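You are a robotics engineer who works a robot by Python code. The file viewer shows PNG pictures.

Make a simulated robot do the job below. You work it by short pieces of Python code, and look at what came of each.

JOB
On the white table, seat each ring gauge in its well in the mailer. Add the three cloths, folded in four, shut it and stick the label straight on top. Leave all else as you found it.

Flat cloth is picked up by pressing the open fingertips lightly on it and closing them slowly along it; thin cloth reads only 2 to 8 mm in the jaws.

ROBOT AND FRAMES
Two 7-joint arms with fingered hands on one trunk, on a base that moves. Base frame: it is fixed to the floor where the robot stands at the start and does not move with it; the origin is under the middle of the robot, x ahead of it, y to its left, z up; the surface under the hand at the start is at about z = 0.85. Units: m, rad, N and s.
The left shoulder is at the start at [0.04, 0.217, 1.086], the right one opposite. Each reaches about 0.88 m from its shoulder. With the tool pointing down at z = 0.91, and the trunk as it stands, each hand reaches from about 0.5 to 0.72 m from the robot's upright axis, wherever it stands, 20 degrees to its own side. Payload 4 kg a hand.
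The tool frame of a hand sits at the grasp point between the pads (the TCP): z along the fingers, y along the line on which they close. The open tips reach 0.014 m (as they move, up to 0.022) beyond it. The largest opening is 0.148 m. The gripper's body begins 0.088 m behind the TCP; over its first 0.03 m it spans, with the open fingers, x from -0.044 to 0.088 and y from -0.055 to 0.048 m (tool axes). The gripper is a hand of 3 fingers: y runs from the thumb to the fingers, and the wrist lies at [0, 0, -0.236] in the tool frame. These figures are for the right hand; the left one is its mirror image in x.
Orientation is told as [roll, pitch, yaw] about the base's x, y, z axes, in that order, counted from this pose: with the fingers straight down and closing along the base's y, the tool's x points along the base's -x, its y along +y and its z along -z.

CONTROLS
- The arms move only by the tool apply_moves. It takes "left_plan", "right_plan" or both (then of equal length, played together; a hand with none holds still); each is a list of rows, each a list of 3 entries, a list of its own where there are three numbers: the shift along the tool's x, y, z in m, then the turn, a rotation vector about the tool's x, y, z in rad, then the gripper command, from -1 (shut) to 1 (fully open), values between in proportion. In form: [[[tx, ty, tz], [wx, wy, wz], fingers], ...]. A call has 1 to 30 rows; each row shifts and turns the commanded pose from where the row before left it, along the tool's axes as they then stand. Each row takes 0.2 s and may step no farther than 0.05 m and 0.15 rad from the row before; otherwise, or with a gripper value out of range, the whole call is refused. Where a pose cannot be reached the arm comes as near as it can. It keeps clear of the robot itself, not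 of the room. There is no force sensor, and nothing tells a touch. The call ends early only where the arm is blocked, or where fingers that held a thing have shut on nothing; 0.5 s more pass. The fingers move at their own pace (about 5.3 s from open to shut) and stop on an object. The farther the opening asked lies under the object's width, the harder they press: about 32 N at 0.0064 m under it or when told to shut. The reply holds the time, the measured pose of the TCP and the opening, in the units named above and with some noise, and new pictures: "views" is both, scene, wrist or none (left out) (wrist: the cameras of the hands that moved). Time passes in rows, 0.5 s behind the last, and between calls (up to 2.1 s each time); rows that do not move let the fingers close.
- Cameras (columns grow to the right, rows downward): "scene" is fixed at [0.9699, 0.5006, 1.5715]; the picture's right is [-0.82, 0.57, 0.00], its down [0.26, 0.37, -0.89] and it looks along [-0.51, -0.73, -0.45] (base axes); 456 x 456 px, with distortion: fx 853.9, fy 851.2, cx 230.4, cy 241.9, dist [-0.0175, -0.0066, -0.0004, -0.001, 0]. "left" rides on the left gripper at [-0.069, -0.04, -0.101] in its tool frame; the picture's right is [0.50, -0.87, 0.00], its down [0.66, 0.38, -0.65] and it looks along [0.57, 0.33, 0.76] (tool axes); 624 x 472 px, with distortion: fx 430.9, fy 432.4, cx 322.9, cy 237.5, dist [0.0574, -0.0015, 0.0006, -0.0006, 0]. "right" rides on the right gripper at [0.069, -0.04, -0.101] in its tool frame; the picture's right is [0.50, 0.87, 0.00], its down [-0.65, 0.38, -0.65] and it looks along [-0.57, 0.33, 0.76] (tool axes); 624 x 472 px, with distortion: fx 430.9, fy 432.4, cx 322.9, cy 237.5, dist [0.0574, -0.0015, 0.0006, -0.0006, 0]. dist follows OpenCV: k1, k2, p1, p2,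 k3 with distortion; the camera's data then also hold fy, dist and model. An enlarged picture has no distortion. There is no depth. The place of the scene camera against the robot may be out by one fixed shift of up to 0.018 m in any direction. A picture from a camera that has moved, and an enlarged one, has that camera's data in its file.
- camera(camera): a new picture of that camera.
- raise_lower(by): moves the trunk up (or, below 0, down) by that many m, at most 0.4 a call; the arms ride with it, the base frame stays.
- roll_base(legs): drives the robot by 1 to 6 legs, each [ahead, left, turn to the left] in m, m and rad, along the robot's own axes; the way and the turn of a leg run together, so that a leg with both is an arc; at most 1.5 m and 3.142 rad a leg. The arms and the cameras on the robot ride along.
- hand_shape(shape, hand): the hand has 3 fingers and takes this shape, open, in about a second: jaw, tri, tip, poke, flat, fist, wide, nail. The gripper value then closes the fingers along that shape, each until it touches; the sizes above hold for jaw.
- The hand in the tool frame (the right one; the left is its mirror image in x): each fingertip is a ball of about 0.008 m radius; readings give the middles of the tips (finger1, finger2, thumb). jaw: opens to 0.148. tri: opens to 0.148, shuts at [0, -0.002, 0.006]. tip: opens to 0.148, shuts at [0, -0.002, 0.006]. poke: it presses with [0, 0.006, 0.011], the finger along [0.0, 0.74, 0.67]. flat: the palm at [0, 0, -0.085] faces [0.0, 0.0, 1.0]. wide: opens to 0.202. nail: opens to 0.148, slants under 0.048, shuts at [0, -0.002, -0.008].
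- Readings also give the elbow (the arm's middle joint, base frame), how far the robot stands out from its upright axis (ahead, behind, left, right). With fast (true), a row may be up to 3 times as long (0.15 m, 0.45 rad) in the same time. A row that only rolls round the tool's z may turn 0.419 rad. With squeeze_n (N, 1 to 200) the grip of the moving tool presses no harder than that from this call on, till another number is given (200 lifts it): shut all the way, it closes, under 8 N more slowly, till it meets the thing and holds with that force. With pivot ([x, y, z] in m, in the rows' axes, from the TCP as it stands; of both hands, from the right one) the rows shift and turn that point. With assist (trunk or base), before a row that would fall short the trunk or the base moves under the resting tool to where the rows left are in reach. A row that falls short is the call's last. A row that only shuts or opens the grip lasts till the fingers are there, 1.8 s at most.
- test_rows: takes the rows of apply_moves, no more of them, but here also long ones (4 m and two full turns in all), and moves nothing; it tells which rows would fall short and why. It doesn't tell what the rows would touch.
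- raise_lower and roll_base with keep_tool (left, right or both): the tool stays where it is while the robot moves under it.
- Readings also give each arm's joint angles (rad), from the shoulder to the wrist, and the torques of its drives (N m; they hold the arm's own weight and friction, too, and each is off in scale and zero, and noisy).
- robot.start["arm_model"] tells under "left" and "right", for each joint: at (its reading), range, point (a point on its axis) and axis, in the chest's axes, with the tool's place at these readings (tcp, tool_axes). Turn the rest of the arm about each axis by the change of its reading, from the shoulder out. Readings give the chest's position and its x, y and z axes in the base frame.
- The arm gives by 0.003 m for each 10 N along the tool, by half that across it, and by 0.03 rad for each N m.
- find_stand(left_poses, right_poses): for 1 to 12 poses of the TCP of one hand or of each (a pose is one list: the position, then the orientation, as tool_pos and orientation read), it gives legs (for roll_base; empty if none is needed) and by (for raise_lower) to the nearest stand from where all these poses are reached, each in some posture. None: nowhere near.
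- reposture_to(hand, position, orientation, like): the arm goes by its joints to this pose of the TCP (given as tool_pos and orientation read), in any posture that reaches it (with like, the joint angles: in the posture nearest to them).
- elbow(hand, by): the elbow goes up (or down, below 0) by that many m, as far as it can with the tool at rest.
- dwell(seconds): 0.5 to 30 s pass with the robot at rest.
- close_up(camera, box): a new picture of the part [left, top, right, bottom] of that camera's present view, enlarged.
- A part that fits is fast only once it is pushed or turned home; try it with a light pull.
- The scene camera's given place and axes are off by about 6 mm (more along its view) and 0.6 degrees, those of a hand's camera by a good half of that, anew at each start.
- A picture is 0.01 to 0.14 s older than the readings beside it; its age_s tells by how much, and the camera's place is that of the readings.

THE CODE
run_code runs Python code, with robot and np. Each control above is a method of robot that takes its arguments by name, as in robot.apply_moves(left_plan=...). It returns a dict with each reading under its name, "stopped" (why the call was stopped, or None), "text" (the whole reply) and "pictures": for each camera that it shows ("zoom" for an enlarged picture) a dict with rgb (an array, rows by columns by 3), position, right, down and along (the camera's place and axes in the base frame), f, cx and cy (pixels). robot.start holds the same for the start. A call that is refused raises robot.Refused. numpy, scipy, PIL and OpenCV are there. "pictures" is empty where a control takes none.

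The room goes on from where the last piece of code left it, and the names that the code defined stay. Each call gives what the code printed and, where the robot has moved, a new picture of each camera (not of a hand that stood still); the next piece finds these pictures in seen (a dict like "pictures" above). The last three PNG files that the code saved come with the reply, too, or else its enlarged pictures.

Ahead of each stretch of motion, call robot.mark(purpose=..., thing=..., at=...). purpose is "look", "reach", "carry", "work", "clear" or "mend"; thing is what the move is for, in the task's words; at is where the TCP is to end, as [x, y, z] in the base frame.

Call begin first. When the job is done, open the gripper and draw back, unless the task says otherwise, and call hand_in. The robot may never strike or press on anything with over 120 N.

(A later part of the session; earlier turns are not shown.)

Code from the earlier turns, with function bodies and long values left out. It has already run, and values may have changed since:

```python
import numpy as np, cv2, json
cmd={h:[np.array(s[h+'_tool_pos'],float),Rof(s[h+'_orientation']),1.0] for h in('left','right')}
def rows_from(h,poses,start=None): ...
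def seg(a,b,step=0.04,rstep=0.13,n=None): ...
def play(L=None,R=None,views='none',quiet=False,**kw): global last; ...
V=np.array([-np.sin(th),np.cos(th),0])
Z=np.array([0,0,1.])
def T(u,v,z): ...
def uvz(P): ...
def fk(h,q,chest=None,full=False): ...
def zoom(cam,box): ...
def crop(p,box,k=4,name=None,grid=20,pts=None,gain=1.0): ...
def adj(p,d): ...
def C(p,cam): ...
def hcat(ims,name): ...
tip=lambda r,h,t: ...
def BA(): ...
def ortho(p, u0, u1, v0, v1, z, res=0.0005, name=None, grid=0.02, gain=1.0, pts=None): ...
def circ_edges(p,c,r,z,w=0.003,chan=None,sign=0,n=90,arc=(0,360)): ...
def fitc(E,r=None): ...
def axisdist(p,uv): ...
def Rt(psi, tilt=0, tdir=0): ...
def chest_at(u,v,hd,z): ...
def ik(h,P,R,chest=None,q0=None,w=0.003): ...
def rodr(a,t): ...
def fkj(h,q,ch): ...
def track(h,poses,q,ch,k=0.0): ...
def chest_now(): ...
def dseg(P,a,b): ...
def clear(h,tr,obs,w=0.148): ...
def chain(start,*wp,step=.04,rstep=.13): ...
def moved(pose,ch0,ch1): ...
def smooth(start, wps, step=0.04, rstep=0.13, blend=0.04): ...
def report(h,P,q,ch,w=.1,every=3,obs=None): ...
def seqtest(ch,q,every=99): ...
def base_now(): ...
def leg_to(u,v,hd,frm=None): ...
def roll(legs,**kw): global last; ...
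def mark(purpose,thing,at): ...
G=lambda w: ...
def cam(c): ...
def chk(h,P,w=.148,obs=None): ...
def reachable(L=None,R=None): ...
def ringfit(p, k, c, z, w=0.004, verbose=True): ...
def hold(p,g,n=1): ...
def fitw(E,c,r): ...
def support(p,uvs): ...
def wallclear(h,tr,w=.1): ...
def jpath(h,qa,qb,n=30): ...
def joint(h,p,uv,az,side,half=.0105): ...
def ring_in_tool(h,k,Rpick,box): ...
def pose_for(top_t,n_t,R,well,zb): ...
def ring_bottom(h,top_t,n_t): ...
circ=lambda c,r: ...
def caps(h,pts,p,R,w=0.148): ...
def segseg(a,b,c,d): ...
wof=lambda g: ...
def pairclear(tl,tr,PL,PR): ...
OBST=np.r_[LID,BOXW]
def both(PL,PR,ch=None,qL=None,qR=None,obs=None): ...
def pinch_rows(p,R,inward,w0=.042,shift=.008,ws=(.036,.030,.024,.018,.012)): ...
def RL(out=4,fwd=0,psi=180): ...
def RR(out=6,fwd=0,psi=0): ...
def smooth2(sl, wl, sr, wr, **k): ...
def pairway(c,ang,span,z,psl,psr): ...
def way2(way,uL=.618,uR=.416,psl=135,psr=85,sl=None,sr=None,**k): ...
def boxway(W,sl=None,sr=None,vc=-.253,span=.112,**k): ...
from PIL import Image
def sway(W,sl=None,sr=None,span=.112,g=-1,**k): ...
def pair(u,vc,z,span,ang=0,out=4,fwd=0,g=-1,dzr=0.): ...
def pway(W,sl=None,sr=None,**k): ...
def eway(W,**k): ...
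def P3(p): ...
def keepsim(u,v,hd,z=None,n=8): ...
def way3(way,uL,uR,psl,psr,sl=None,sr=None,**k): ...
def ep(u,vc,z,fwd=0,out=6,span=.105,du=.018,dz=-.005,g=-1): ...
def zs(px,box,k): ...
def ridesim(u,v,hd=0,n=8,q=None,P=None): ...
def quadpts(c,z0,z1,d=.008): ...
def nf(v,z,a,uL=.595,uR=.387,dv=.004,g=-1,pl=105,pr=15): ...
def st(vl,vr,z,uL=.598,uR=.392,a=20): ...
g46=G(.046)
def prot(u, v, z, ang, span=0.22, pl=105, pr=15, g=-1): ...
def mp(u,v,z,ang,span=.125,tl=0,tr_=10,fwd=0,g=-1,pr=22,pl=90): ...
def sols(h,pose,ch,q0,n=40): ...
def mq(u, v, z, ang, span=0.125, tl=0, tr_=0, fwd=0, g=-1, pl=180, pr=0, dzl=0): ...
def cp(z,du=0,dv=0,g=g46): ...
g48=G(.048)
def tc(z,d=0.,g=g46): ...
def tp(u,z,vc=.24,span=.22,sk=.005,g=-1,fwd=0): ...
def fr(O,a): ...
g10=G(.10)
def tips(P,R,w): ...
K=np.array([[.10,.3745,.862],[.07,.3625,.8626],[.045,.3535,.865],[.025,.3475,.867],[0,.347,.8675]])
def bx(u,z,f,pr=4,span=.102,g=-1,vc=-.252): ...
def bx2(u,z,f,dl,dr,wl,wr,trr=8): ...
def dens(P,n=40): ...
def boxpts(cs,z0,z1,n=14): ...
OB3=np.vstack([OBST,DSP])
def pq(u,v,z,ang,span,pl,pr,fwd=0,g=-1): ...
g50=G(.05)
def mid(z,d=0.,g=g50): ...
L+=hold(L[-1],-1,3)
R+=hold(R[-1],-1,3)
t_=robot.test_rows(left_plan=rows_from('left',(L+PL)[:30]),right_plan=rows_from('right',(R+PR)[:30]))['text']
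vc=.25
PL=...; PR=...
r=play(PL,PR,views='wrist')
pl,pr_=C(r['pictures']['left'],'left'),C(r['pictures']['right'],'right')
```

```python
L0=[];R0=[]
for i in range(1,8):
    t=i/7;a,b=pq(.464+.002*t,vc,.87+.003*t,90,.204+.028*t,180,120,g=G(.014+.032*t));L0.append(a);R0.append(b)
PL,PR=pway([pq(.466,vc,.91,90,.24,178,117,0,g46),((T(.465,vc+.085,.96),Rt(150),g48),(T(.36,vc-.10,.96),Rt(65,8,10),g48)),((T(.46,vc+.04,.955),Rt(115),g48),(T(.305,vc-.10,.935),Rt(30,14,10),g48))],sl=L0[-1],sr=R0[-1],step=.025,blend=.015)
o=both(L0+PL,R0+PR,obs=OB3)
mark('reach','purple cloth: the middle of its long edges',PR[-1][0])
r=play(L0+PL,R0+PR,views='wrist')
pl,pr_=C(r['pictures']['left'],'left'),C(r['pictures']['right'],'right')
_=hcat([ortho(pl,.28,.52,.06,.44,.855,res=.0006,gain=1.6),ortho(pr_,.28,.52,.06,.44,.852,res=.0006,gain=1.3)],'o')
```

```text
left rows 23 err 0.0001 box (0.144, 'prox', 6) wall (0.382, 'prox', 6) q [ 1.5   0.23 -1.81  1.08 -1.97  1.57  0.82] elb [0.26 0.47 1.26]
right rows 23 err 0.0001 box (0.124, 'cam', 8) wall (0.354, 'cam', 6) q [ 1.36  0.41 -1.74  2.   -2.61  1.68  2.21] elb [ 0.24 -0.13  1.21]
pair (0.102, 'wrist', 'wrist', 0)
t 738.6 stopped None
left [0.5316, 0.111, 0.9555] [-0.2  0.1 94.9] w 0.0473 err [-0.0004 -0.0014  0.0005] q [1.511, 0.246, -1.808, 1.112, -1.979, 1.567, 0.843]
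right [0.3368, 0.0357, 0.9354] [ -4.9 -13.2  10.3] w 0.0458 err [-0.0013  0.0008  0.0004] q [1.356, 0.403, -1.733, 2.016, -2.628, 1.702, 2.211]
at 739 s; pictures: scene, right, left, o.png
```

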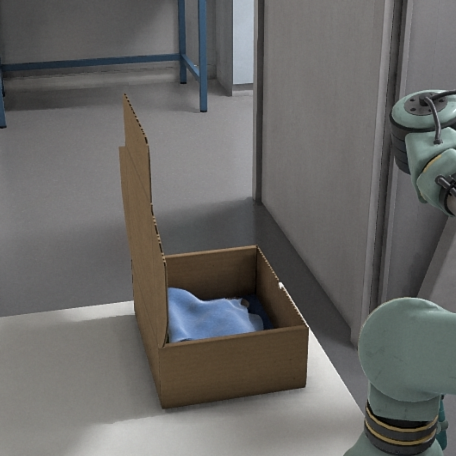

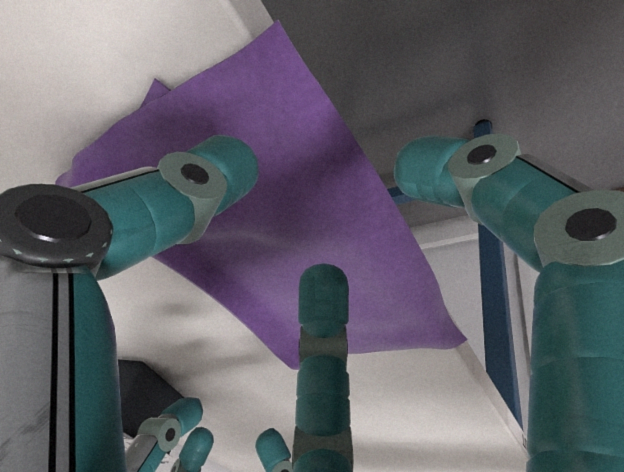

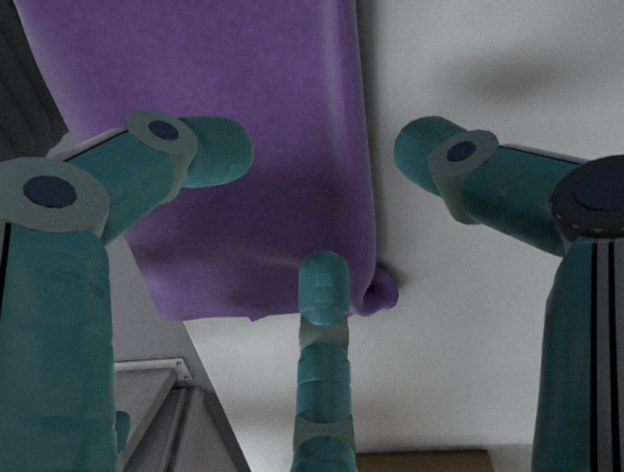

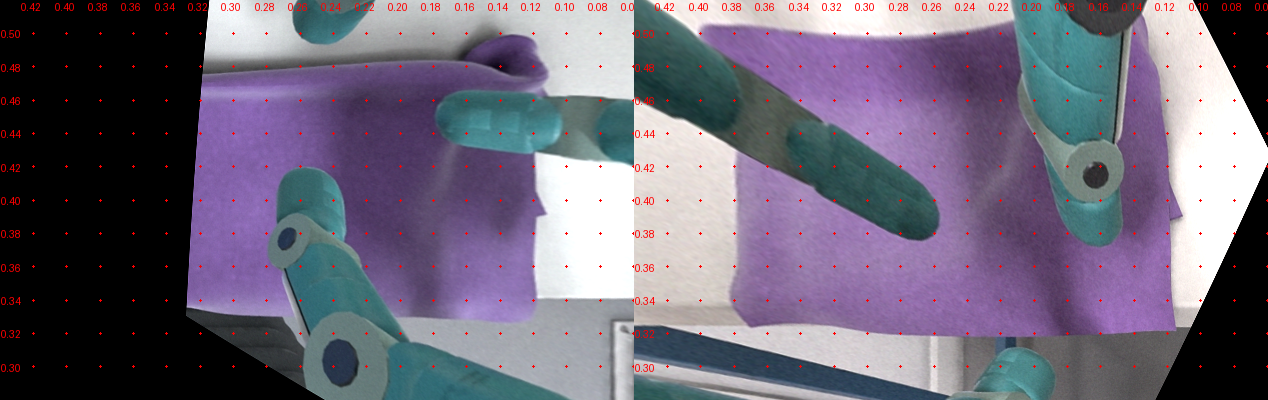

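```python
z=zoom('left',[320,230,440,350]);za=C(z,'left');a=Image.fromarray(np.clip(z['rgb']*2.2,0,255).astype(np.uint8))
z=zoom('right',[40,50,220,210]);zb=C(z,'right');b=Image.fromarray(np.clip(z['rgb']*1.5,0,255).astype(np.uint8))
z=zoom('right',[340,270,490,390]);zc=C(z,'right');c=Image.fromarray(np.clip(z['rgb']*1.7,0,255).astype(np.uint8))
_=hcat([a,b,c],'o')
z=zoom('scene',[200,330,456,456]);Image.fromarray(z['rgb']).save('o2.png')
```

```text
at 739 s; pictures: o.png, o2.png
```

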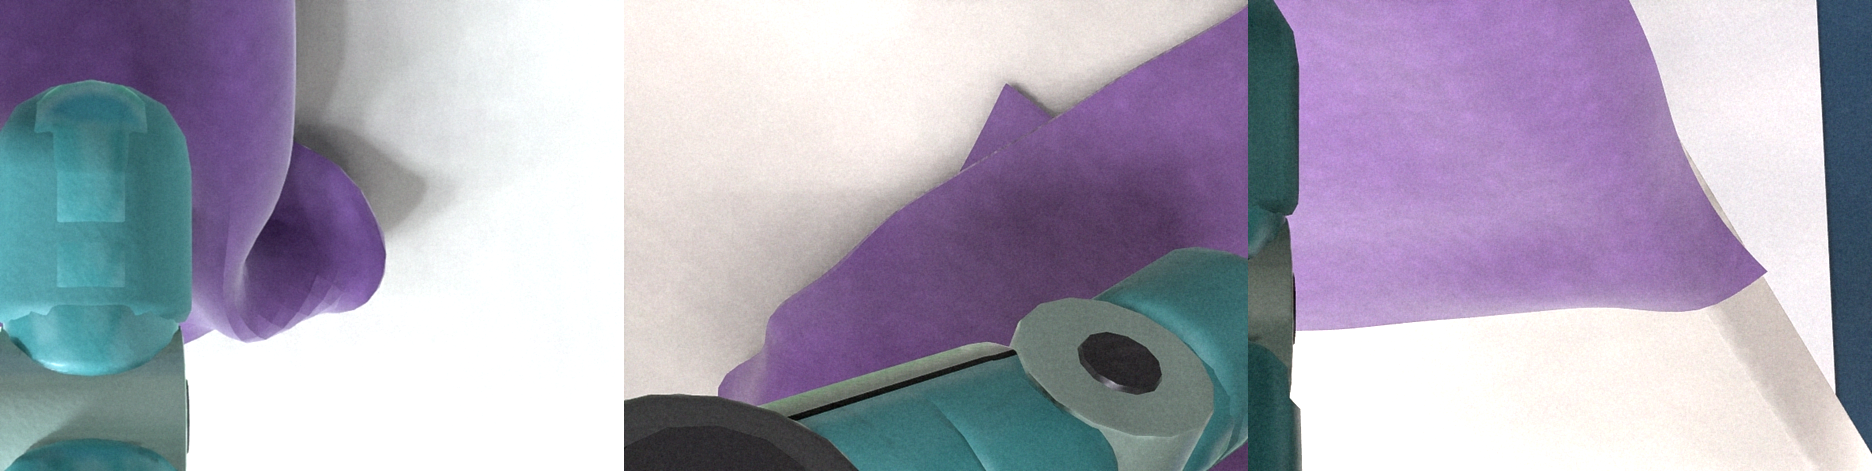

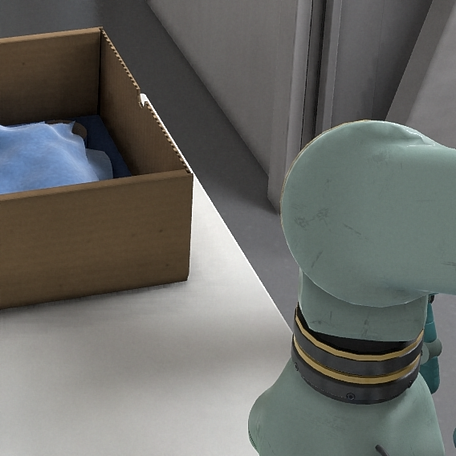

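```python
def cr2(z,d=0.,g=g46): return (T(.468-d,.345,z),Rt(150),g),(T(.477-d,.198,z),Rt(30),g)
L,R=pway([((T(.465,.345,.93),Rt(140),g46),(T(.43,.18,.93),Rt(30,4,10),g46)),cr2(.90),cr2(.8625)],step=.028,blend=.015)
o=both(L,R,obs=OB3)
mark('mend','purple cloth: take the crease to shake out the ruck',R[-1][0])
r=play(L,R,views='wrist')
```

```text
left rows 10 err 0.0001 box (0.153, 'palm', 9) wall (0.386, 'prox', 0) q [ 1.32  0.27 -1.75  0.9  -2.04  1.45  1.3 ] elb [0.24 0.48 1.19]
right rows 10 err 0.0017 box (0.201, 'prox', 8) wall (0.385, 'wrist', 8) q [ 1.26 -0.26 -1.64  0.19 -2.08  1.51  1.07] elb [0.23 0.1  1.18]
pair (0.028, 'prox', 'prox', 8)
t 741.8 stopped None
left [0.5579, 0.1614, 0.8656] [  0.3   0.  129.4] w 0.0458 err [-0.0007  0.0002  0.0031] q [1.33, 0.284, -1.754, 0.941, -2.033, 1.459, 1.307]
right [0.5169, 0.0223, 0.8655] [-0.1  0.2 10. ] w 0.0452 err [0.0008 0.0021 0.003 ] q [1.306, -0.253, -1.974, 0.237, -1.733, 1.475, 1.114]
at 742 s; pictures: scene, right, left
```

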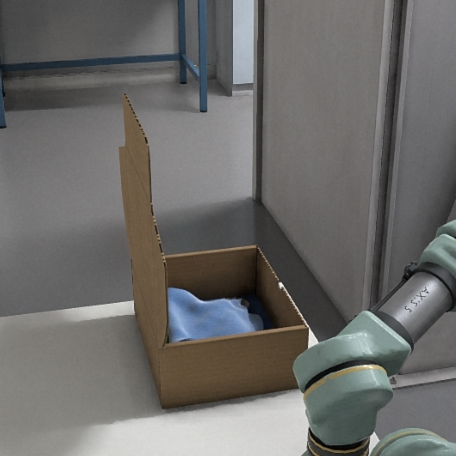

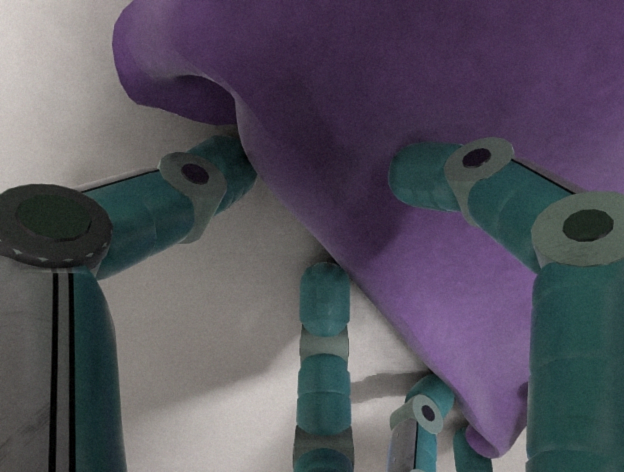

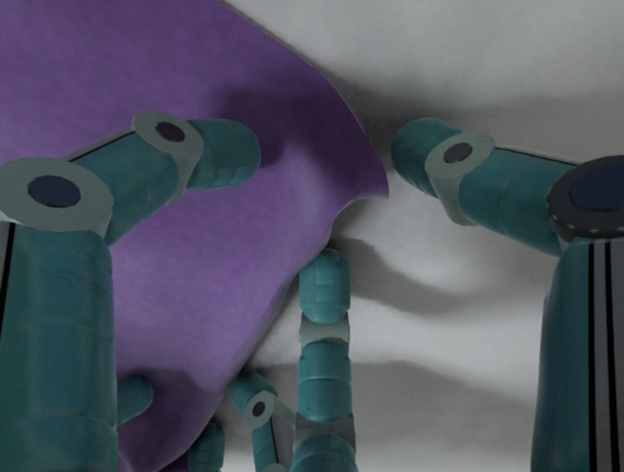

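```python
L=[];R=[]
for i in range(1,11):
    t=min(1,i/9);a,b=cr2(.8628,.009*i/10,G(.046*(1-t)) if t<1 else -1);a=(a[0]-V*.005*i/10,a[1],a[2]);L.append(a);R.append(b)
L+=hold(L[-1],-1,3);R+=hold(R[-1],-1,3)
PL,PR=pway([((T(.452,.339,.905),Rt(150),-1),(T(.458,.198,.905),Rt(30),-1))],sl=L[-1],sr=R[-1],step=.012)
mark('mend','purple cloth: pinch the crease and lift',PR[-1][0])
r=play(L+PL,R+PR,views='wrist')
```

```text
t 746.0 stopped None
left [0.5413, 0.1609, 0.905] [  0.1   0.1 129.4] w 0.0006 err [-0.0002 -0.0002  0.    ] q [1.403, 0.353, -1.763, 1.152, -2.059, 1.513, 1.422]
right [0.4988, 0.028, 0.9047] [-0.2  0.1  9.9] w 0.0133 err [ 0.0006  0.0012 -0.0003] q [1.433, -0.035, -1.899, 0.81, -1.878, 1.471, 1.466]
at 746 s; pictures: scene, right, left
```

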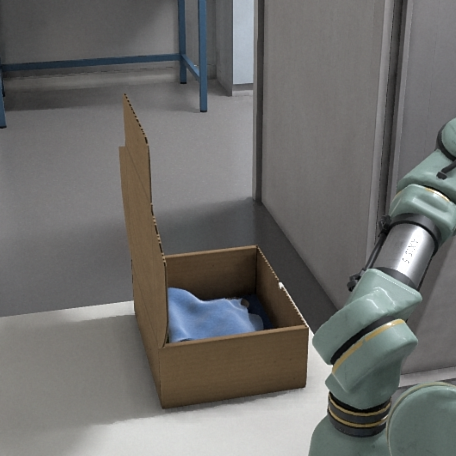

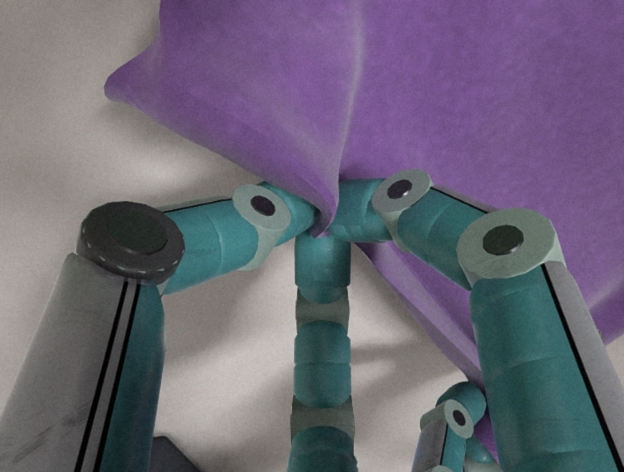

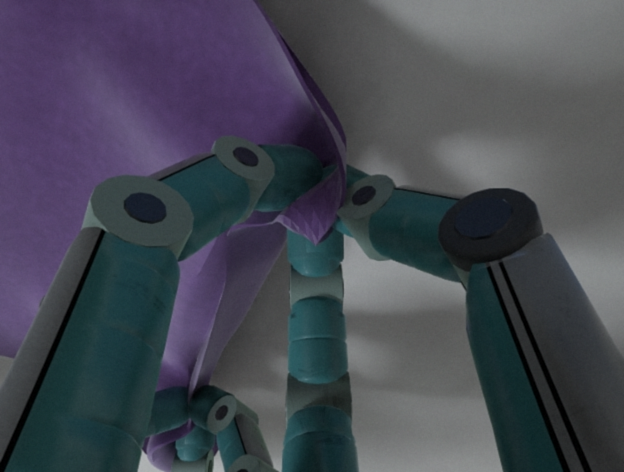

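```python
def cr3(u,z,g=-1,sp=0.): return (T(u,.339+sp,z),Rt(150),g),(T(u+.002,.198-sp,z),Rt(30),g)
PL,PR=pway([cr3(.39,1.0),cr3(.30,1.01)],step=.028)
o=both(PL,PR,obs=OB3)
mark('mend','purple cloth: let the strip hang',PR[-1][0])
r=play(PL,PR,views='wrist')
```

```text
left rows 9 err 0.0 box (0.189, 'prox', 0) wall (0.418, 'elbow', 8) q [ 1.59  0.61 -1.74  1.97 -2.14  1.7   1.89] elb [0.21 0.6  1.29]
right rows 9 err 0.0 box (0.236, 'cam', 0) wall (0.414, 'wrist', 0) q [ 1.67  0.22 -1.84  1.77 -1.99  1.56  2.11] elb [ 0.26 -0.07  1.32]
pair (0.035, 'wrist', 'wrist', 0)
t 748.9 stopped None
left [0.3984, 0.2143, 1.0096] [  0.1   0.1 129.4] w 0.0006 err [-0.0006  0.0004 -0.0004] q [1.593, 0.62, -1.749, 1.99, -2.14, 1.689, 1.902]
right [0.3509, 0.0819, 1.0102] [-0.2  0.1  9.9] w 0.0133 err [-0.001   0.001   0.0002] q [1.667, 0.216, -1.838, 1.777, -1.995, 1.566, 2.126]
at 750 s; pictures: scene, right, left
```

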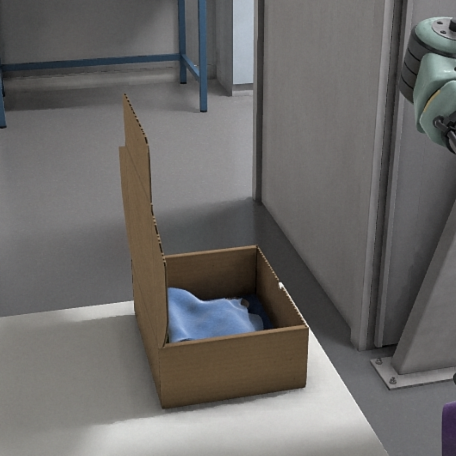

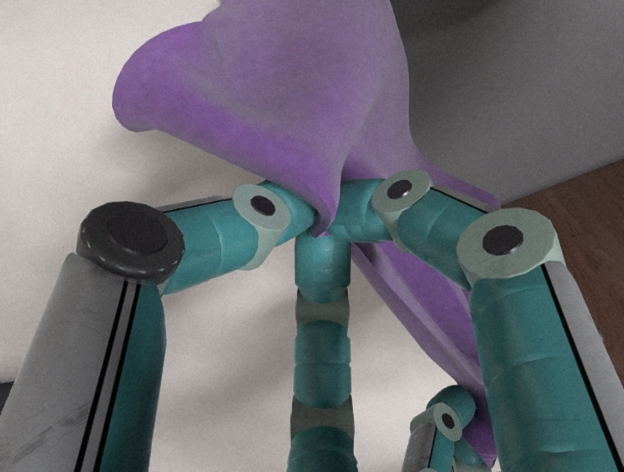

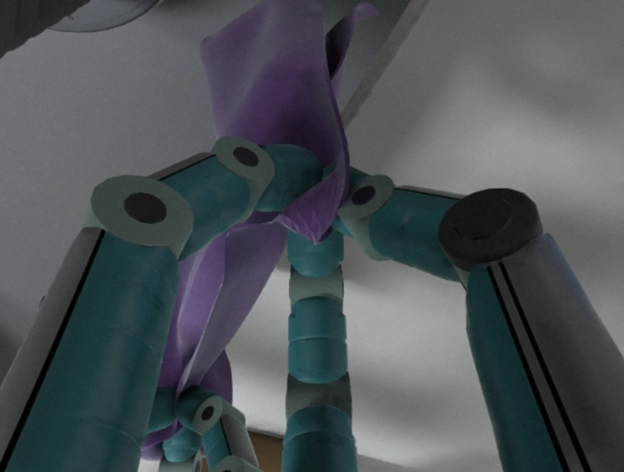

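```python
PL,PR=pway([cr3(.26,.99,sp=.001),cr3(.265,.92,sp=.002),cr3(.345,.888,sp=.002),cr3(.43,.875,sp=.002),cr3(.452,.871,sp=.002)],step=.022,blend=.02)
o=both(PL,PR,obs=OB3)
mark('work','purple cloth: lay it out folded in half',PR[-1][0])
r=play(PL,PR,views='wrist')
```

```text
left rows 17 err 0.0 box (0.171, 'palm', 16) wall (0.41, 'wrist', 16) q [ 1.34  0.31 -1.78  1.04 -2.04  1.45  1.4 ] elb [0.24 0.5  1.2 ]
right rows 17 err 0.0 box (0.225, 'cam', 15) wall (0.408, 'wrist', 16) q [ 1.36 -0.06 -1.91  0.71 -1.87  1.42  1.43] elb [0.25 0.03 1.21]
pair (0.036, 'wrist', 'wrist', 0)
t 754.6 stopped None
left [0.5423, 0.1622, 0.8717] [  0.2   0.  129.4] w 0.0006 err [ 0.0001 -0.0008  0.0007] q [1.349, 0.326, -1.777, 1.077, -2.049, 1.45, 1.408]
right [0.4928, 0.0279, 0.8715] [-0.1  0.2  9.9] w 0.0133 err [-0.001   0.0016  0.0005] q [1.367, -0.044, -1.894, 0.768, -1.902, 1.429, 1.466]
at 755 s; pictures: scene, right, left
```

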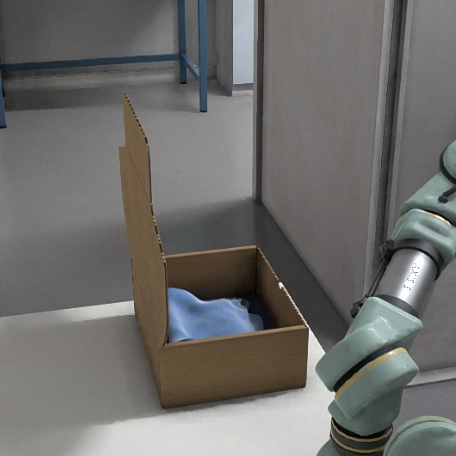

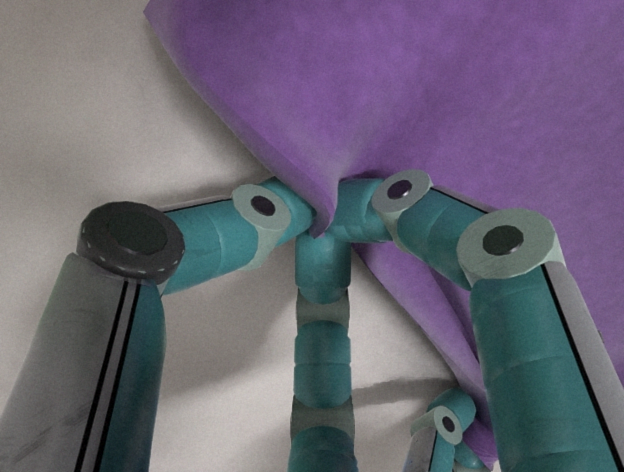

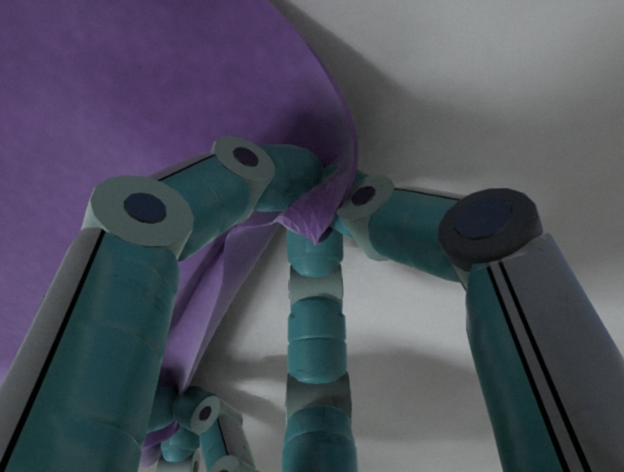

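```python
L0,R0=pway([cr3(.459,.87,sp=.002)],step=.006)
for i in range(1,9):
    t=i/8;a,b=cr3(.459+.005*t,.87+.003*t,G(.006+.036*t),.002+.002*t);L0.append(a);R0.append(b)
PL,PR=pway([cr3(.464,.91,G(.042),.004),((T(.462,.33,.95),Rt(135),g48),(T(.39,.16,.955),Rt(30,6,10),g48)),((T(.46,.29,.955),Rt(115),g48),(T(.305,.15,.935),Rt(30,14,10),g48))],sl=L0[-1],sr=R0[-1],step=.025,blend=.015)
o=both(L0+PL,R0+PR,obs=OB3)
mark('reach','purple cloth: the middle of its long edges',PR[-1][0])
r=play(L0+PL,R0+PR,views='wrist')
pl,pr_=C(r['pictures']['left'],'left'),C(r['pictures']['right'],'right')
_=hcat([ortho(pl,.28,.52,.06,.44,.855,res=.0006,gain=1.6),ortho(pr_,.28,.52,.06,.44,.852,res=.0006,gain=1.3)],'o')
```

```text
left rows 21 err 0.0001 box (0.157, 'prox', 9) wall (0.385, 'prox', 20) q [ 1.51  0.23 -1.83  1.08 -1.95  1.56  0.82] elb [0.26 0.47 1.26]
right rows 21 err 0.0 box (0.212, 'prox', 9) wall (0.396, 'wrist', 9) q [ 1.54  0.36 -1.98  2.   -2.45  1.42  2.42] elb [ 0.25 -0.12  1.27]
pair (0.031, 'prox', 'prox', 10)
t 761.6 stopped None
left [0.5314, 0.111, 0.9558] [ 0.1  0.  94.9] w 0.0455 err [-0.0006 -0.0014  0.0008] q [1.518, 0.243, -1.824, 1.105, -1.957, 1.559, 0.841]
right [0.3366, 0.0352, 0.9359] [ -4.9 -13.1  10.3] w 0.0464 err [-0.0015  0.0003  0.0009] q [1.552, 0.351, -1.981, 2.016, -2.454, 1.431, 2.438]
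at 762 s; pictures: scene, right, left, o.png
```

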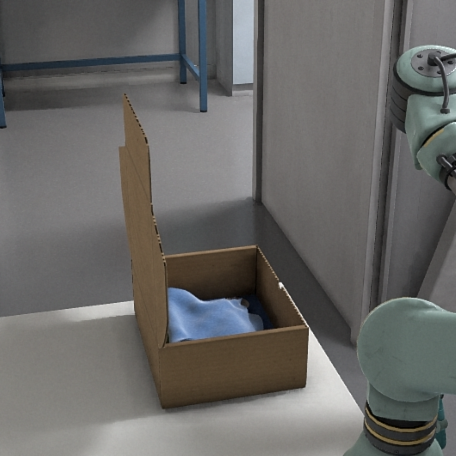

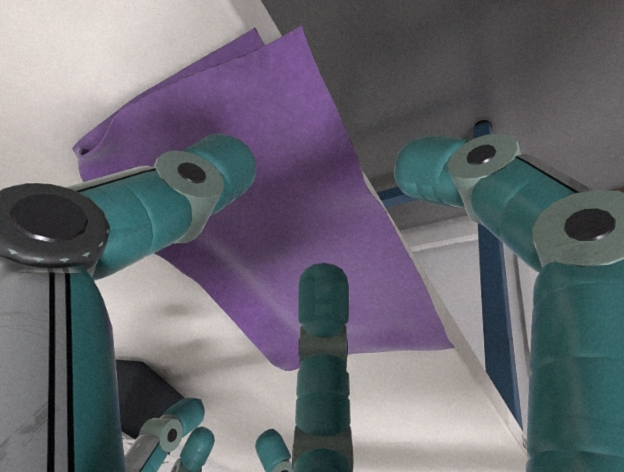

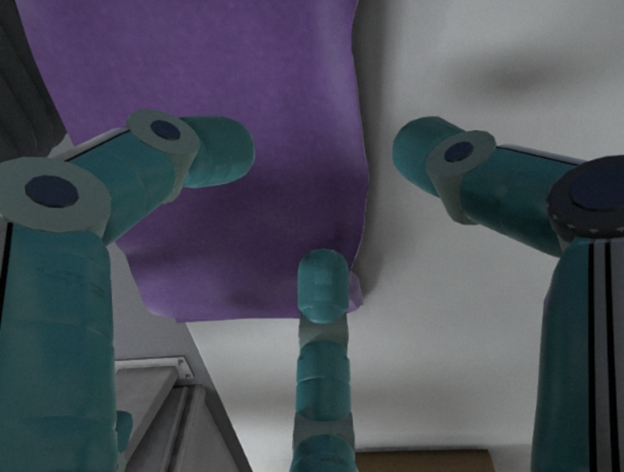

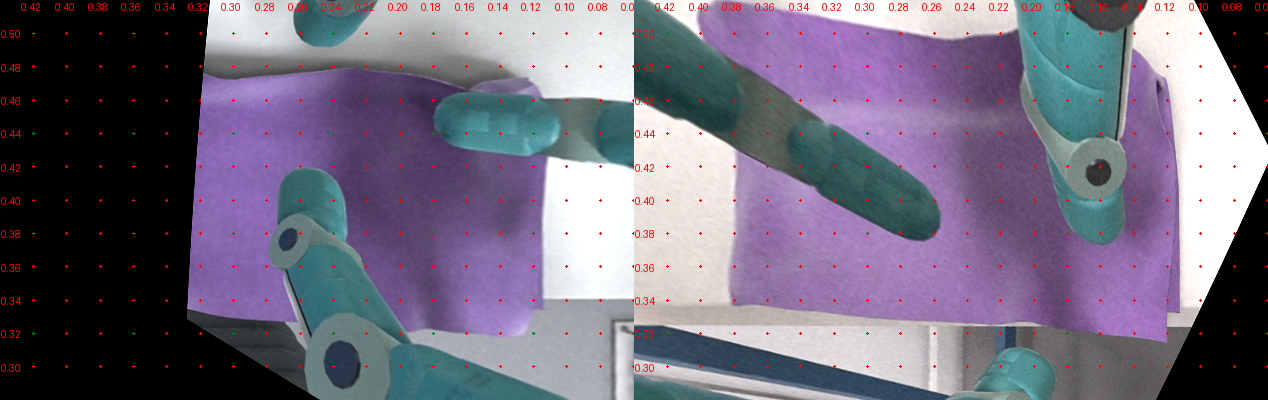

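```python
vm=.2465
PL=smooth(cmd['left'],[(T(.4655,vm,.905),Rt(92),g48),(T(.4655,vm,.8632),Rt(90),g48)],step=.02,blend=.012)
PL+=seg(PL[-1],(T(.4515,vm,.8632),Rt(90),g48),n=3)
n1=len(PL)
for i in range(1,10):
    t=min(1,i/8);PL.append((T(.4515-.010*i/9,vm,.8632),Rt(90),G(.048*(1-t)) if t<1 else -1))
PL+=hold(PL[-1],-1,3)
PR=seg(cmd['right'],(T(.305,vm-.02,.905),Rt(30,20,12),g10),n=n1);PR+=seg(PR[-1],(T(.322,vm,.885),Rt(30,23,10),g10),n=len(PL)-n1)
o=both(PL,PR,obs=OB3)
t_=robot.test_rows(left_plan=rows_from('left',PL),right_plan=rows_from('right',PR))['text'];print(t_[:200])
if t_.startswith('every'):
    prevR=pr_
    mark('reach','purple cloth: pinch the middle of the crease',PL[-1][0])
    r=play(PL,PR,views='wrist')
    pl,pr_=C(r['pictures']['left'],'left'),C(r['pictures']['right'],'right')
    _=hcat([ortho(pl,.26,.52,.06,.44,.85,res=.0006,gain=1.6),ortho(pr_,.26,.52,.06,.44,.85,res=.0006,gain=1.3)],'o');print(uvz(pl['position']),uvz(pr_['position']))
```

```text
left rows 22 err 0.0001 box (0.153, 'cam', 6) wall (0.373, 'prox', 4) q [ 1.35  0.1  -1.87  0.95 -1.97  1.4   0.48] elb [0.25 0.43 1.2 ]
right rows 22 err 0.0001 box (0.223, 'prox', 0) wall (0.554, 'fing', 21) q [ 1.41  0.08 -2.02  1.78 -2.69  1.44  2.59] elb [ 0.26 -0.02  1.22]
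pair (0.052, 'prox', 'fing', 21)
every row is in reach
left fingertips at the last pose, as now bent (base frame): [[0.493, 0.108, 0.858], [0.475, 0.058, 0.858], [0.528, 0.067, 0.858]]
right fingertips at the last pose, as now bent (
t 766.5 stopped None
left [0.5006, 0.0763, 0.867] [-0.6  0.1 69.7] w 0.0 err [ 0.001  -0.0017  0.0038] q [1.372, 0.124, -1.869, 0.998, -1.976, 1.4, 0.508]
right [0.3864, 0.1202, 0.8857] [ -8.  -21.7  11.2] w 0.098 err [-0.0011  0.0007  0.0007] q [1.419, 0.084, -2.016, 1.799, -2.691, 1.449, 2.597]
[0.4806 0.3116 0.9692] [0.245  0.1684 0.9576]
at 767 s; pictures: scene, right, left, o.png
```

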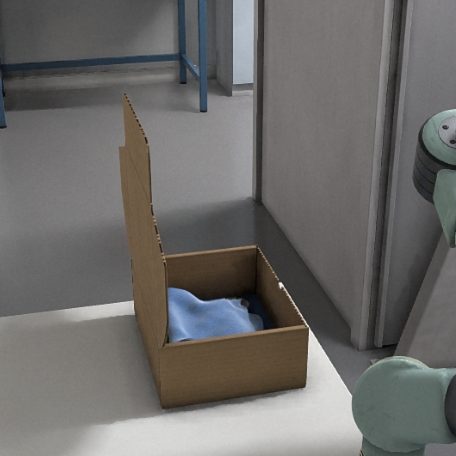

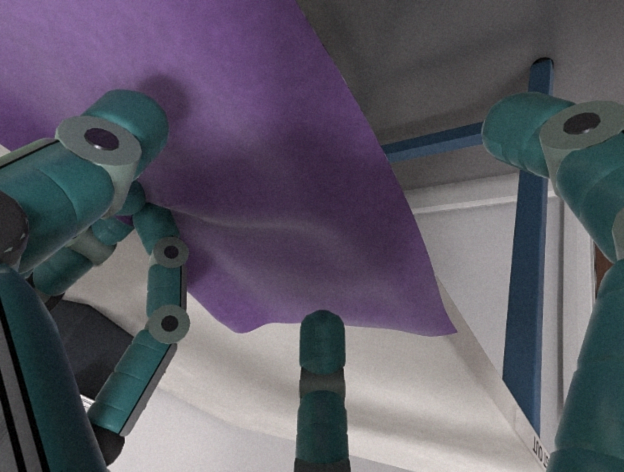

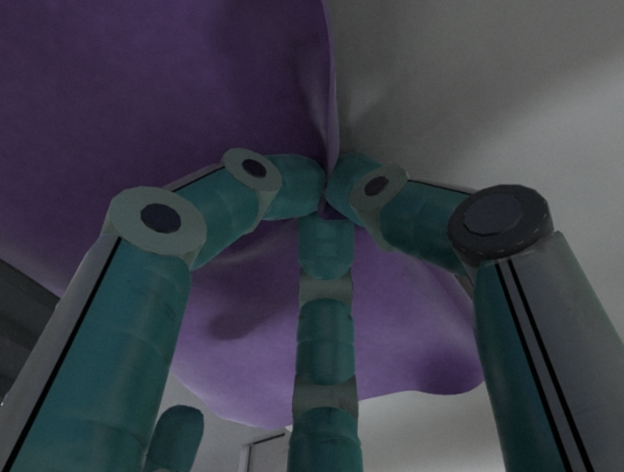

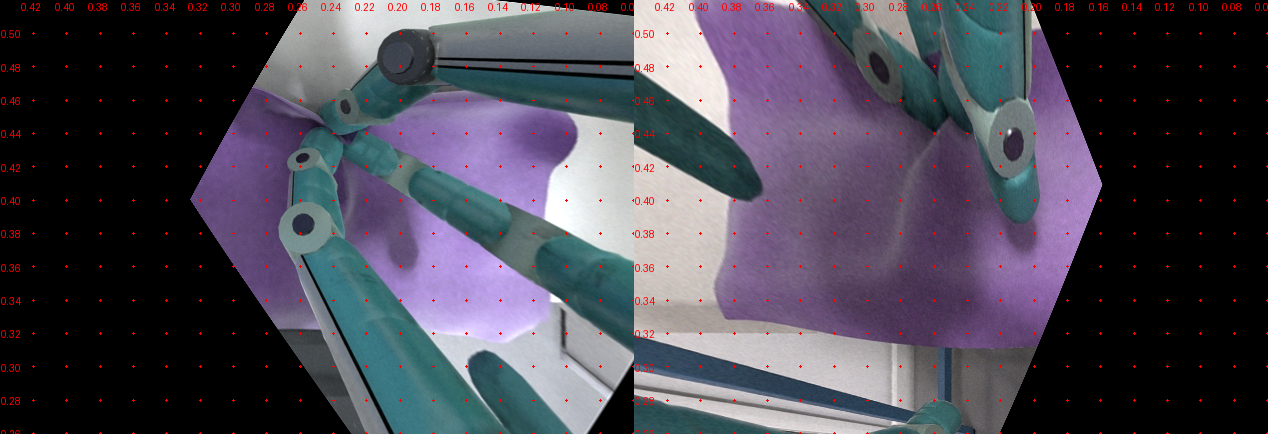

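```python
Rs=Rt(30,25,5)
PR=smooth(cmd['right'],[(T(.338,vm,.863),Rs,g10),(T(.3745,vm,.861),Rs,g10)],step=.012,blend=.008)
o=both([tuple(cmd['left'])]*len(PR),PR,obs=OB3)
for w in np.linspace(.096,0,24):
    u_=np.interp(-w,-K[:,0],K[:,1]);z_=np.interp(-w,-K[:,0],K[:,2]);PR.append((T(u_,vm,z_-.0005),Rs,G(max(w-.004,0)) if w>.005 else -1))
PR+=hold(PR[-1],-1,5)
t_=robot.test_rows(right_plan=rows_from('right',PR[:30]))['text'];print(t_[:200])
if t_.startswith('every'):
    mark('reach','purple cloth: pinch both sheets at the middle of the open edge',PR[-1][0])
    r=play(None,PR,views='wrist');im1=Image.fromarray(r['pictures']['right']['rgb'])
    if not r['stopped']:
        PL,PR=pway([((T(.441,vm,.905),Rt(90),-1),(T(.347,vm,.905),Rt(30,22,6),-1))],step=.012)
        mark('work','purple cloth: lift by the middle, folding it in four',PR[-1][0])
        r=play(PL,PR,views='wrist');im1.save('o.png')
```

```text
left rows 7 err 0.0 box (0.174, 'cam', 0) wall (0.397, 'prox', 0) q [ 1.36  0.1  -1.87  0.95 -1.96  1.41  0.47] elb [0.25 0.43 1.2 ]
right rows 7 err 0.0001 box (0.242, 'elbow', 5) wall (0.502, 'fing', 6) q [ 1.37  0.05 -2.02  1.55 -2.65  1.34  2.48] elb [ 0.25 -0.01  1.2 ]
pair (0.013, 'prox', 'fing', 6)
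every row is in reach
right fingertips at the last pose, as now bent (base frame): [[0.364, 0.13, 0.837], [0.454, 0.149, 0.876], [0.42, 0.054, 0.872]]
STOPPED t: 772.4
left_tool_pos: [0.4995, 0.0764, 0.8673]
left_orientation: [-0.002, -0.002, 1.215]
left_grip_width: 0.0
left_shape: jaw
left_fingertips: [[-0.0073, 0.0041, 0.0059], [0.0084, 0.0035, 0.0051], [-0.0007, -0.0095, 0.0071]]
left_joint angles: [1.37, 0.119, -1.873, 0.991, -1.972, 1.405, 0.504]
left_joint torques: [12.09, 1.07, 3.63, -0.04, 0.05, -0.04, 0.16]
left_elbow: [0.385, 0.314, 1.21]
right_tool_pos: [0.4196, 0.1082, 0.8637]
right_orientation: [-0.194, -0.398, 0.204]
right_grip_width: 0.0508
right_shape: jaw
right_fingertips: [[0.0292, 0.0165, 0.0065], [-0.0284, 0.017, 0.0065], [0.0002, -0.0335, 0.0064]]
right_joint angles: [1.377, 0.051, -2.037, 1.641, -2.702, 1.396, 2.546]
right_joint torques: [19.48, -0.36, 5.79, 3.17, -0.52, -0.19, -0.36]
right_elbow: [0.232, -0.097, 1.207]
right joints allow a turn about the tool's z of: [0.698, -6.109]
trunk travel left (down, up): [-0.461, 0.045]
robot x, y, heading: [-0.0659, 0.2367, -0.356]
stands out: [0.65, 0.28, 0.31, 0.28]
chest position: [-0.061, 0.2335, 1.2902]
chest axes: [[0.9376, -0.3477, -0.0052], [0.3477, 0.9376, -0.0003], [0.005, -0.0016, 1.0]]
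stopped in row 18 (right hand): the held thing left the tool; the commanded pose is now the measured one
t 772.4 stopped stopped in row 18 (right hand): the held thing left the tool; the commanded pose is now the measured one
right [0.4196, 0.1082, 0.8637] [-11.1 -22.8  11.7] w 0.0508 err [0. 0. 0.] q [1.377, 0.051, -2.037, 1.641, -2.702, 1.396, 2.546]
Traceback (most recent call last):
  File "code274", line 10, in <module>
    r=play(None,PR,views='wrist');im1=Image.fromarray(r['pictures']['right']['rgb'])
                                                      ~~~~~~~~~~~~~^^^^^^^^^
KeyError: 'right'
at 773 s; pictures: scene, right
```

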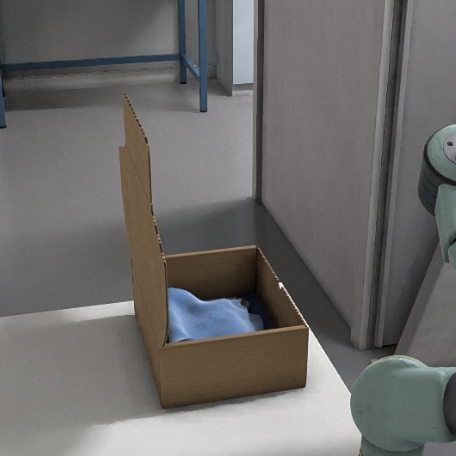

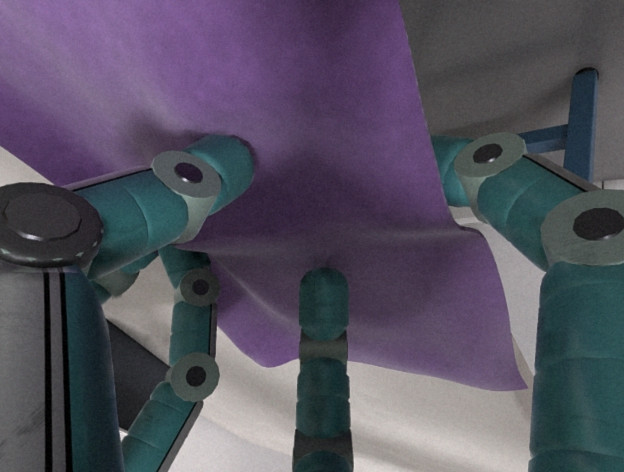

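```python
PR=[]
for w in np.linspace(.046,0,12):
    u_=np.interp(-w,-K[:,0],K[:,1]);z_=np.interp(-w,-K[:,0],K[:,2]);PR.append((T(u_,vm,z_),Rs,G(max(w-.004,0)) if w>.005 else -1))
PR+=hold(PR[-1],-1,4)
r=play(None,PR,views='wrist')
if not r['stopped']:
    im1=Image.fromarray(r['pictures']['right']['rgb'])
    PL,PR=pway([((T(.441,vm,.905),Rt(90),-1),(T(.347,vm,.905),Rt(30,22,6),-1))],step=.012)
    mark('work','purple cloth: lift by the middle, folding it in four',PR[-1][0])
    r=play(PL,PR,views='wrist');im1.save('o.png')
```

```text
t 776.4 stopped None
right [0.4098, 0.111, 0.8678] [-10.9 -22.4  11.7] w 0.0122 err [-0.0012  0.0002  0.0003] q [1.386, 0.054, -2.037, 1.677, -2.707, 1.419, 2.56]
t 777.9 stopped None
left [0.4983, 0.0768, 0.909] [-0.1  0.  69.7] w 0.0 err [-0.0008 -0.0014  0.004 ] q [1.45, 0.152, -1.868, 1.089, -1.96, 1.463, 0.529]
right [0.4112, 0.1102, 0.905] [ -9.3 -20.2  11.3] w 0.0087 err [ 0.0002 -0.0006  0.    ] q [1.456, 0.079, -1.979, 1.721, -2.595, 1.447, 2.489]
at 778 s; pictures: scene, right, left, o.png
```

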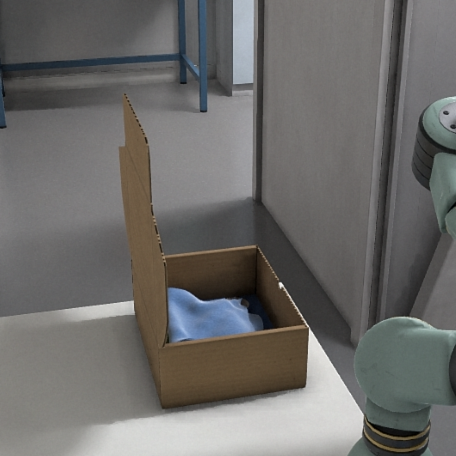

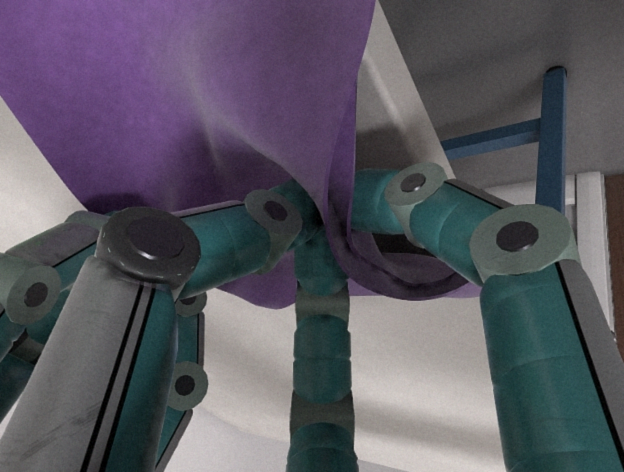

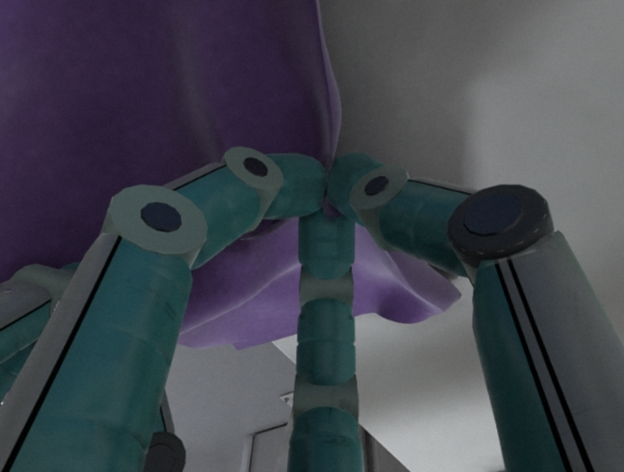

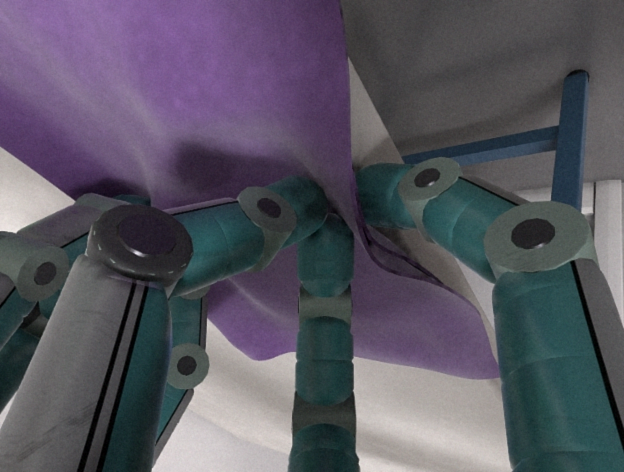

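```python
cmd['left'][0]=cmd['left'][0]+Z*.0041
PL,PR=pway([mp(.393,vm,1.0,0,.095,2,18,pr=30),mp(.37,vm-.01,1.07,40,.096,4,14,pr=24),mp(.32,vm-.03,1.11,90,.097,5,10,pr=12)],step=.028,rstep=.11)
o=both(PL,PR,obs=OB3)
mark('work','purple cloth: lift by the middle, folding it in four',PR[-1][0])
r=play(PL,PR,views='wrist')
if not r['stopped']:
    mark('carry','purple cloth into the mailer',T(.335,-.253,1.11))
    roll([leg_to(-.128,-.272,0)])
    z=zoom('scene',[150,100,456,406]);Image.fromarray(z['rgb']).save('o.png')
```

```text
left rows 21 err 0.0 box (0.198, 'cam', 0) wall (0.397, 'prox', 1) q [ 1.71  0.46 -1.58  1.83 -2.    1.82  2.37] elb [0.24 0.55 1.34]
right rows 21 err 0.0 box (0.252, 'cam', 20) wall (0.517, 'prox', 14) q [ 1.87  0.41 -1.81  1.81 -1.71  1.44  0.72] elb [ 0.23 -0.13  1.39]
pair (0.02, 'palm', 'palm', 16)
t 783.1 stopped None
left [0.3907, 0.1361, 1.1095] [  5.2  -0.1 159.5] w 0.0 err [-0.0014 -0.0014 -0.0005] q [1.71, 0.468, -1.578, 1.847, -1.99, 1.815, 2.379]
right [0.3592, 0.0454, 1.1103] [-2.1 -9.9 81.7] w 0.0084 err [ 0.0008 -0.0011  0.0003] q [1.876, 0.405, -1.813, 1.819, -1.705, 1.443, 0.726]
t 787.0 stopped None base [-0.1311 -0.2815  0.    ] hd -0.18831181639220718 [-0.2206, -0.2185, -0.363] chest [-0.1236 -0.2802  1.2895]
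left [ 0.3344 -0.2155  1.1094] [  5.2139  -0.1146 179.6969]
right [ 0.3357 -0.3116  1.1102] [ -2.1199  -9.7976 101.8892]
at 788 s; pictures: scene, right, left, o.png
```

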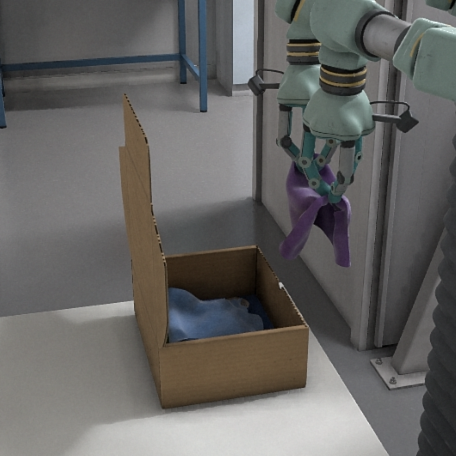

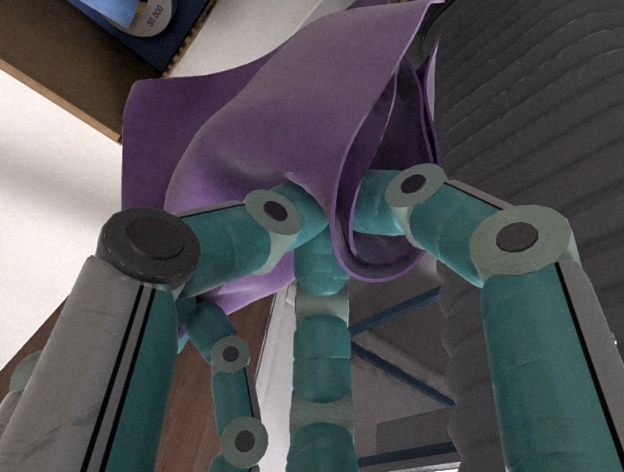

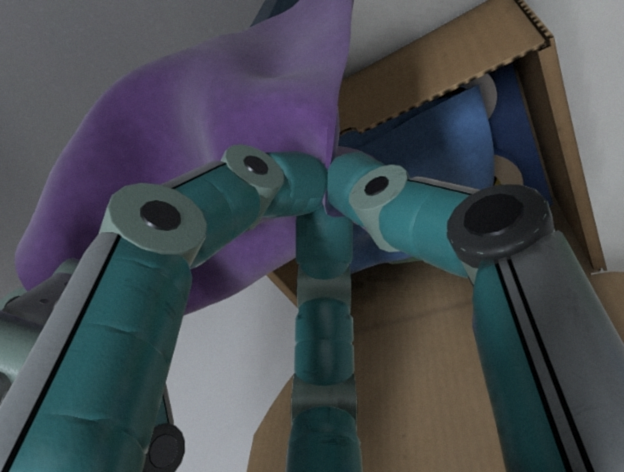

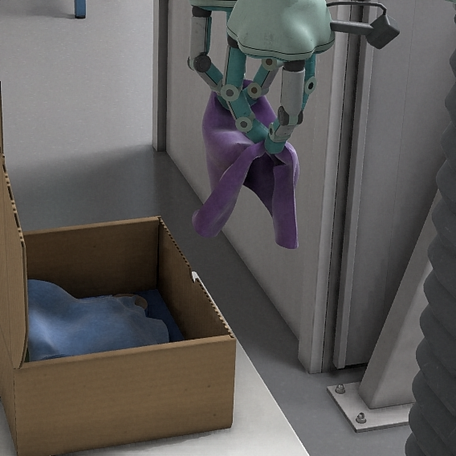

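```python
def bx(u,z,f,pr=4,span=.098,g=-1,vc=-.243): return mp(u,vc,z,90,span,5,8,f,g=g,pr=pr)
PL,PR=pway([bx(.305,1.09,0,11,vc=-.252),bx(.305,1.005,0,10),bx(.43,.992,0,6),bx(.472,.975,3,3)],step=.025,blend=.02)
o=both(PL,PR,obs=OBST)
PL2,PR2=pway([bx(.51,.953,9,2),bx(.547,.934,17,0)],sl=PL[-1],sr=PR[-1],step=.02)
o2=both(PL2,PR2,None,o[0][-1][0],o[1][-1][0],OBST)
mark('carry','purple cloth into the mailer',PR2[-1][0])
r=play(PL,PR,views='wrist')
z=zoom('scene',[130,170,370,410]);Image.fromarray(z['rgb']).save('o.png')
```

```text
left rows 14 err 0.0 box (0.029, 'fing', 9) wall (0.378, 'prox', 13) q [ 1.48  0.32 -1.68  1.22 -2.05  1.56  2.01] elb [0.27 0.02 1.25]
right rows 14 err 0.0 box (0.028, 'fing', 9) wall (0.369, 'prox', 13) q [ 1.58  0.15 -1.91  1.11 -1.73  1.33  0.49] elb [ 0.28 -0.52  1.29]
pair (0.025, 'palm', 'palm', 13)
left rows 5 err 0.0 box (0.016, 'prox', 4) wall (0.309, 'fing', 4) q [ 1.38  0.25 -1.66  1.03 -2.19  1.29  2.05] elb [ 0.27 -0.    1.22]
right rows 5 err 0.0 box (0.01, 'prox', 4) wall (0.301, 'fing', 4) q [ 1.47  0.07 -1.92  0.89 -1.86  1.09  0.56] elb [ 0.28 -0.49  1.25]
pair (0.025, 'palm', 'palm', 4)
t 791.1 stopped None
left [0.375, -0.347, 0.9747] [  4.9   3.1 159.7] w 0.0 err [-0.0004 -0.0013 -0.0003] q [1.48, 0.339, -1.667, 1.257, -2.075, 1.574, 2.03]
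right [0.3412, -0.4388, 0.9743] [-3.4 -7.7 73.3] w 0.0081 err [-0.0002 -0.0012 -0.0007] q [1.587, 0.152, -1.901, 1.138, -1.754, 1.34, 0.508]
at 792 s; pictures: scene, right, left, o.png
```

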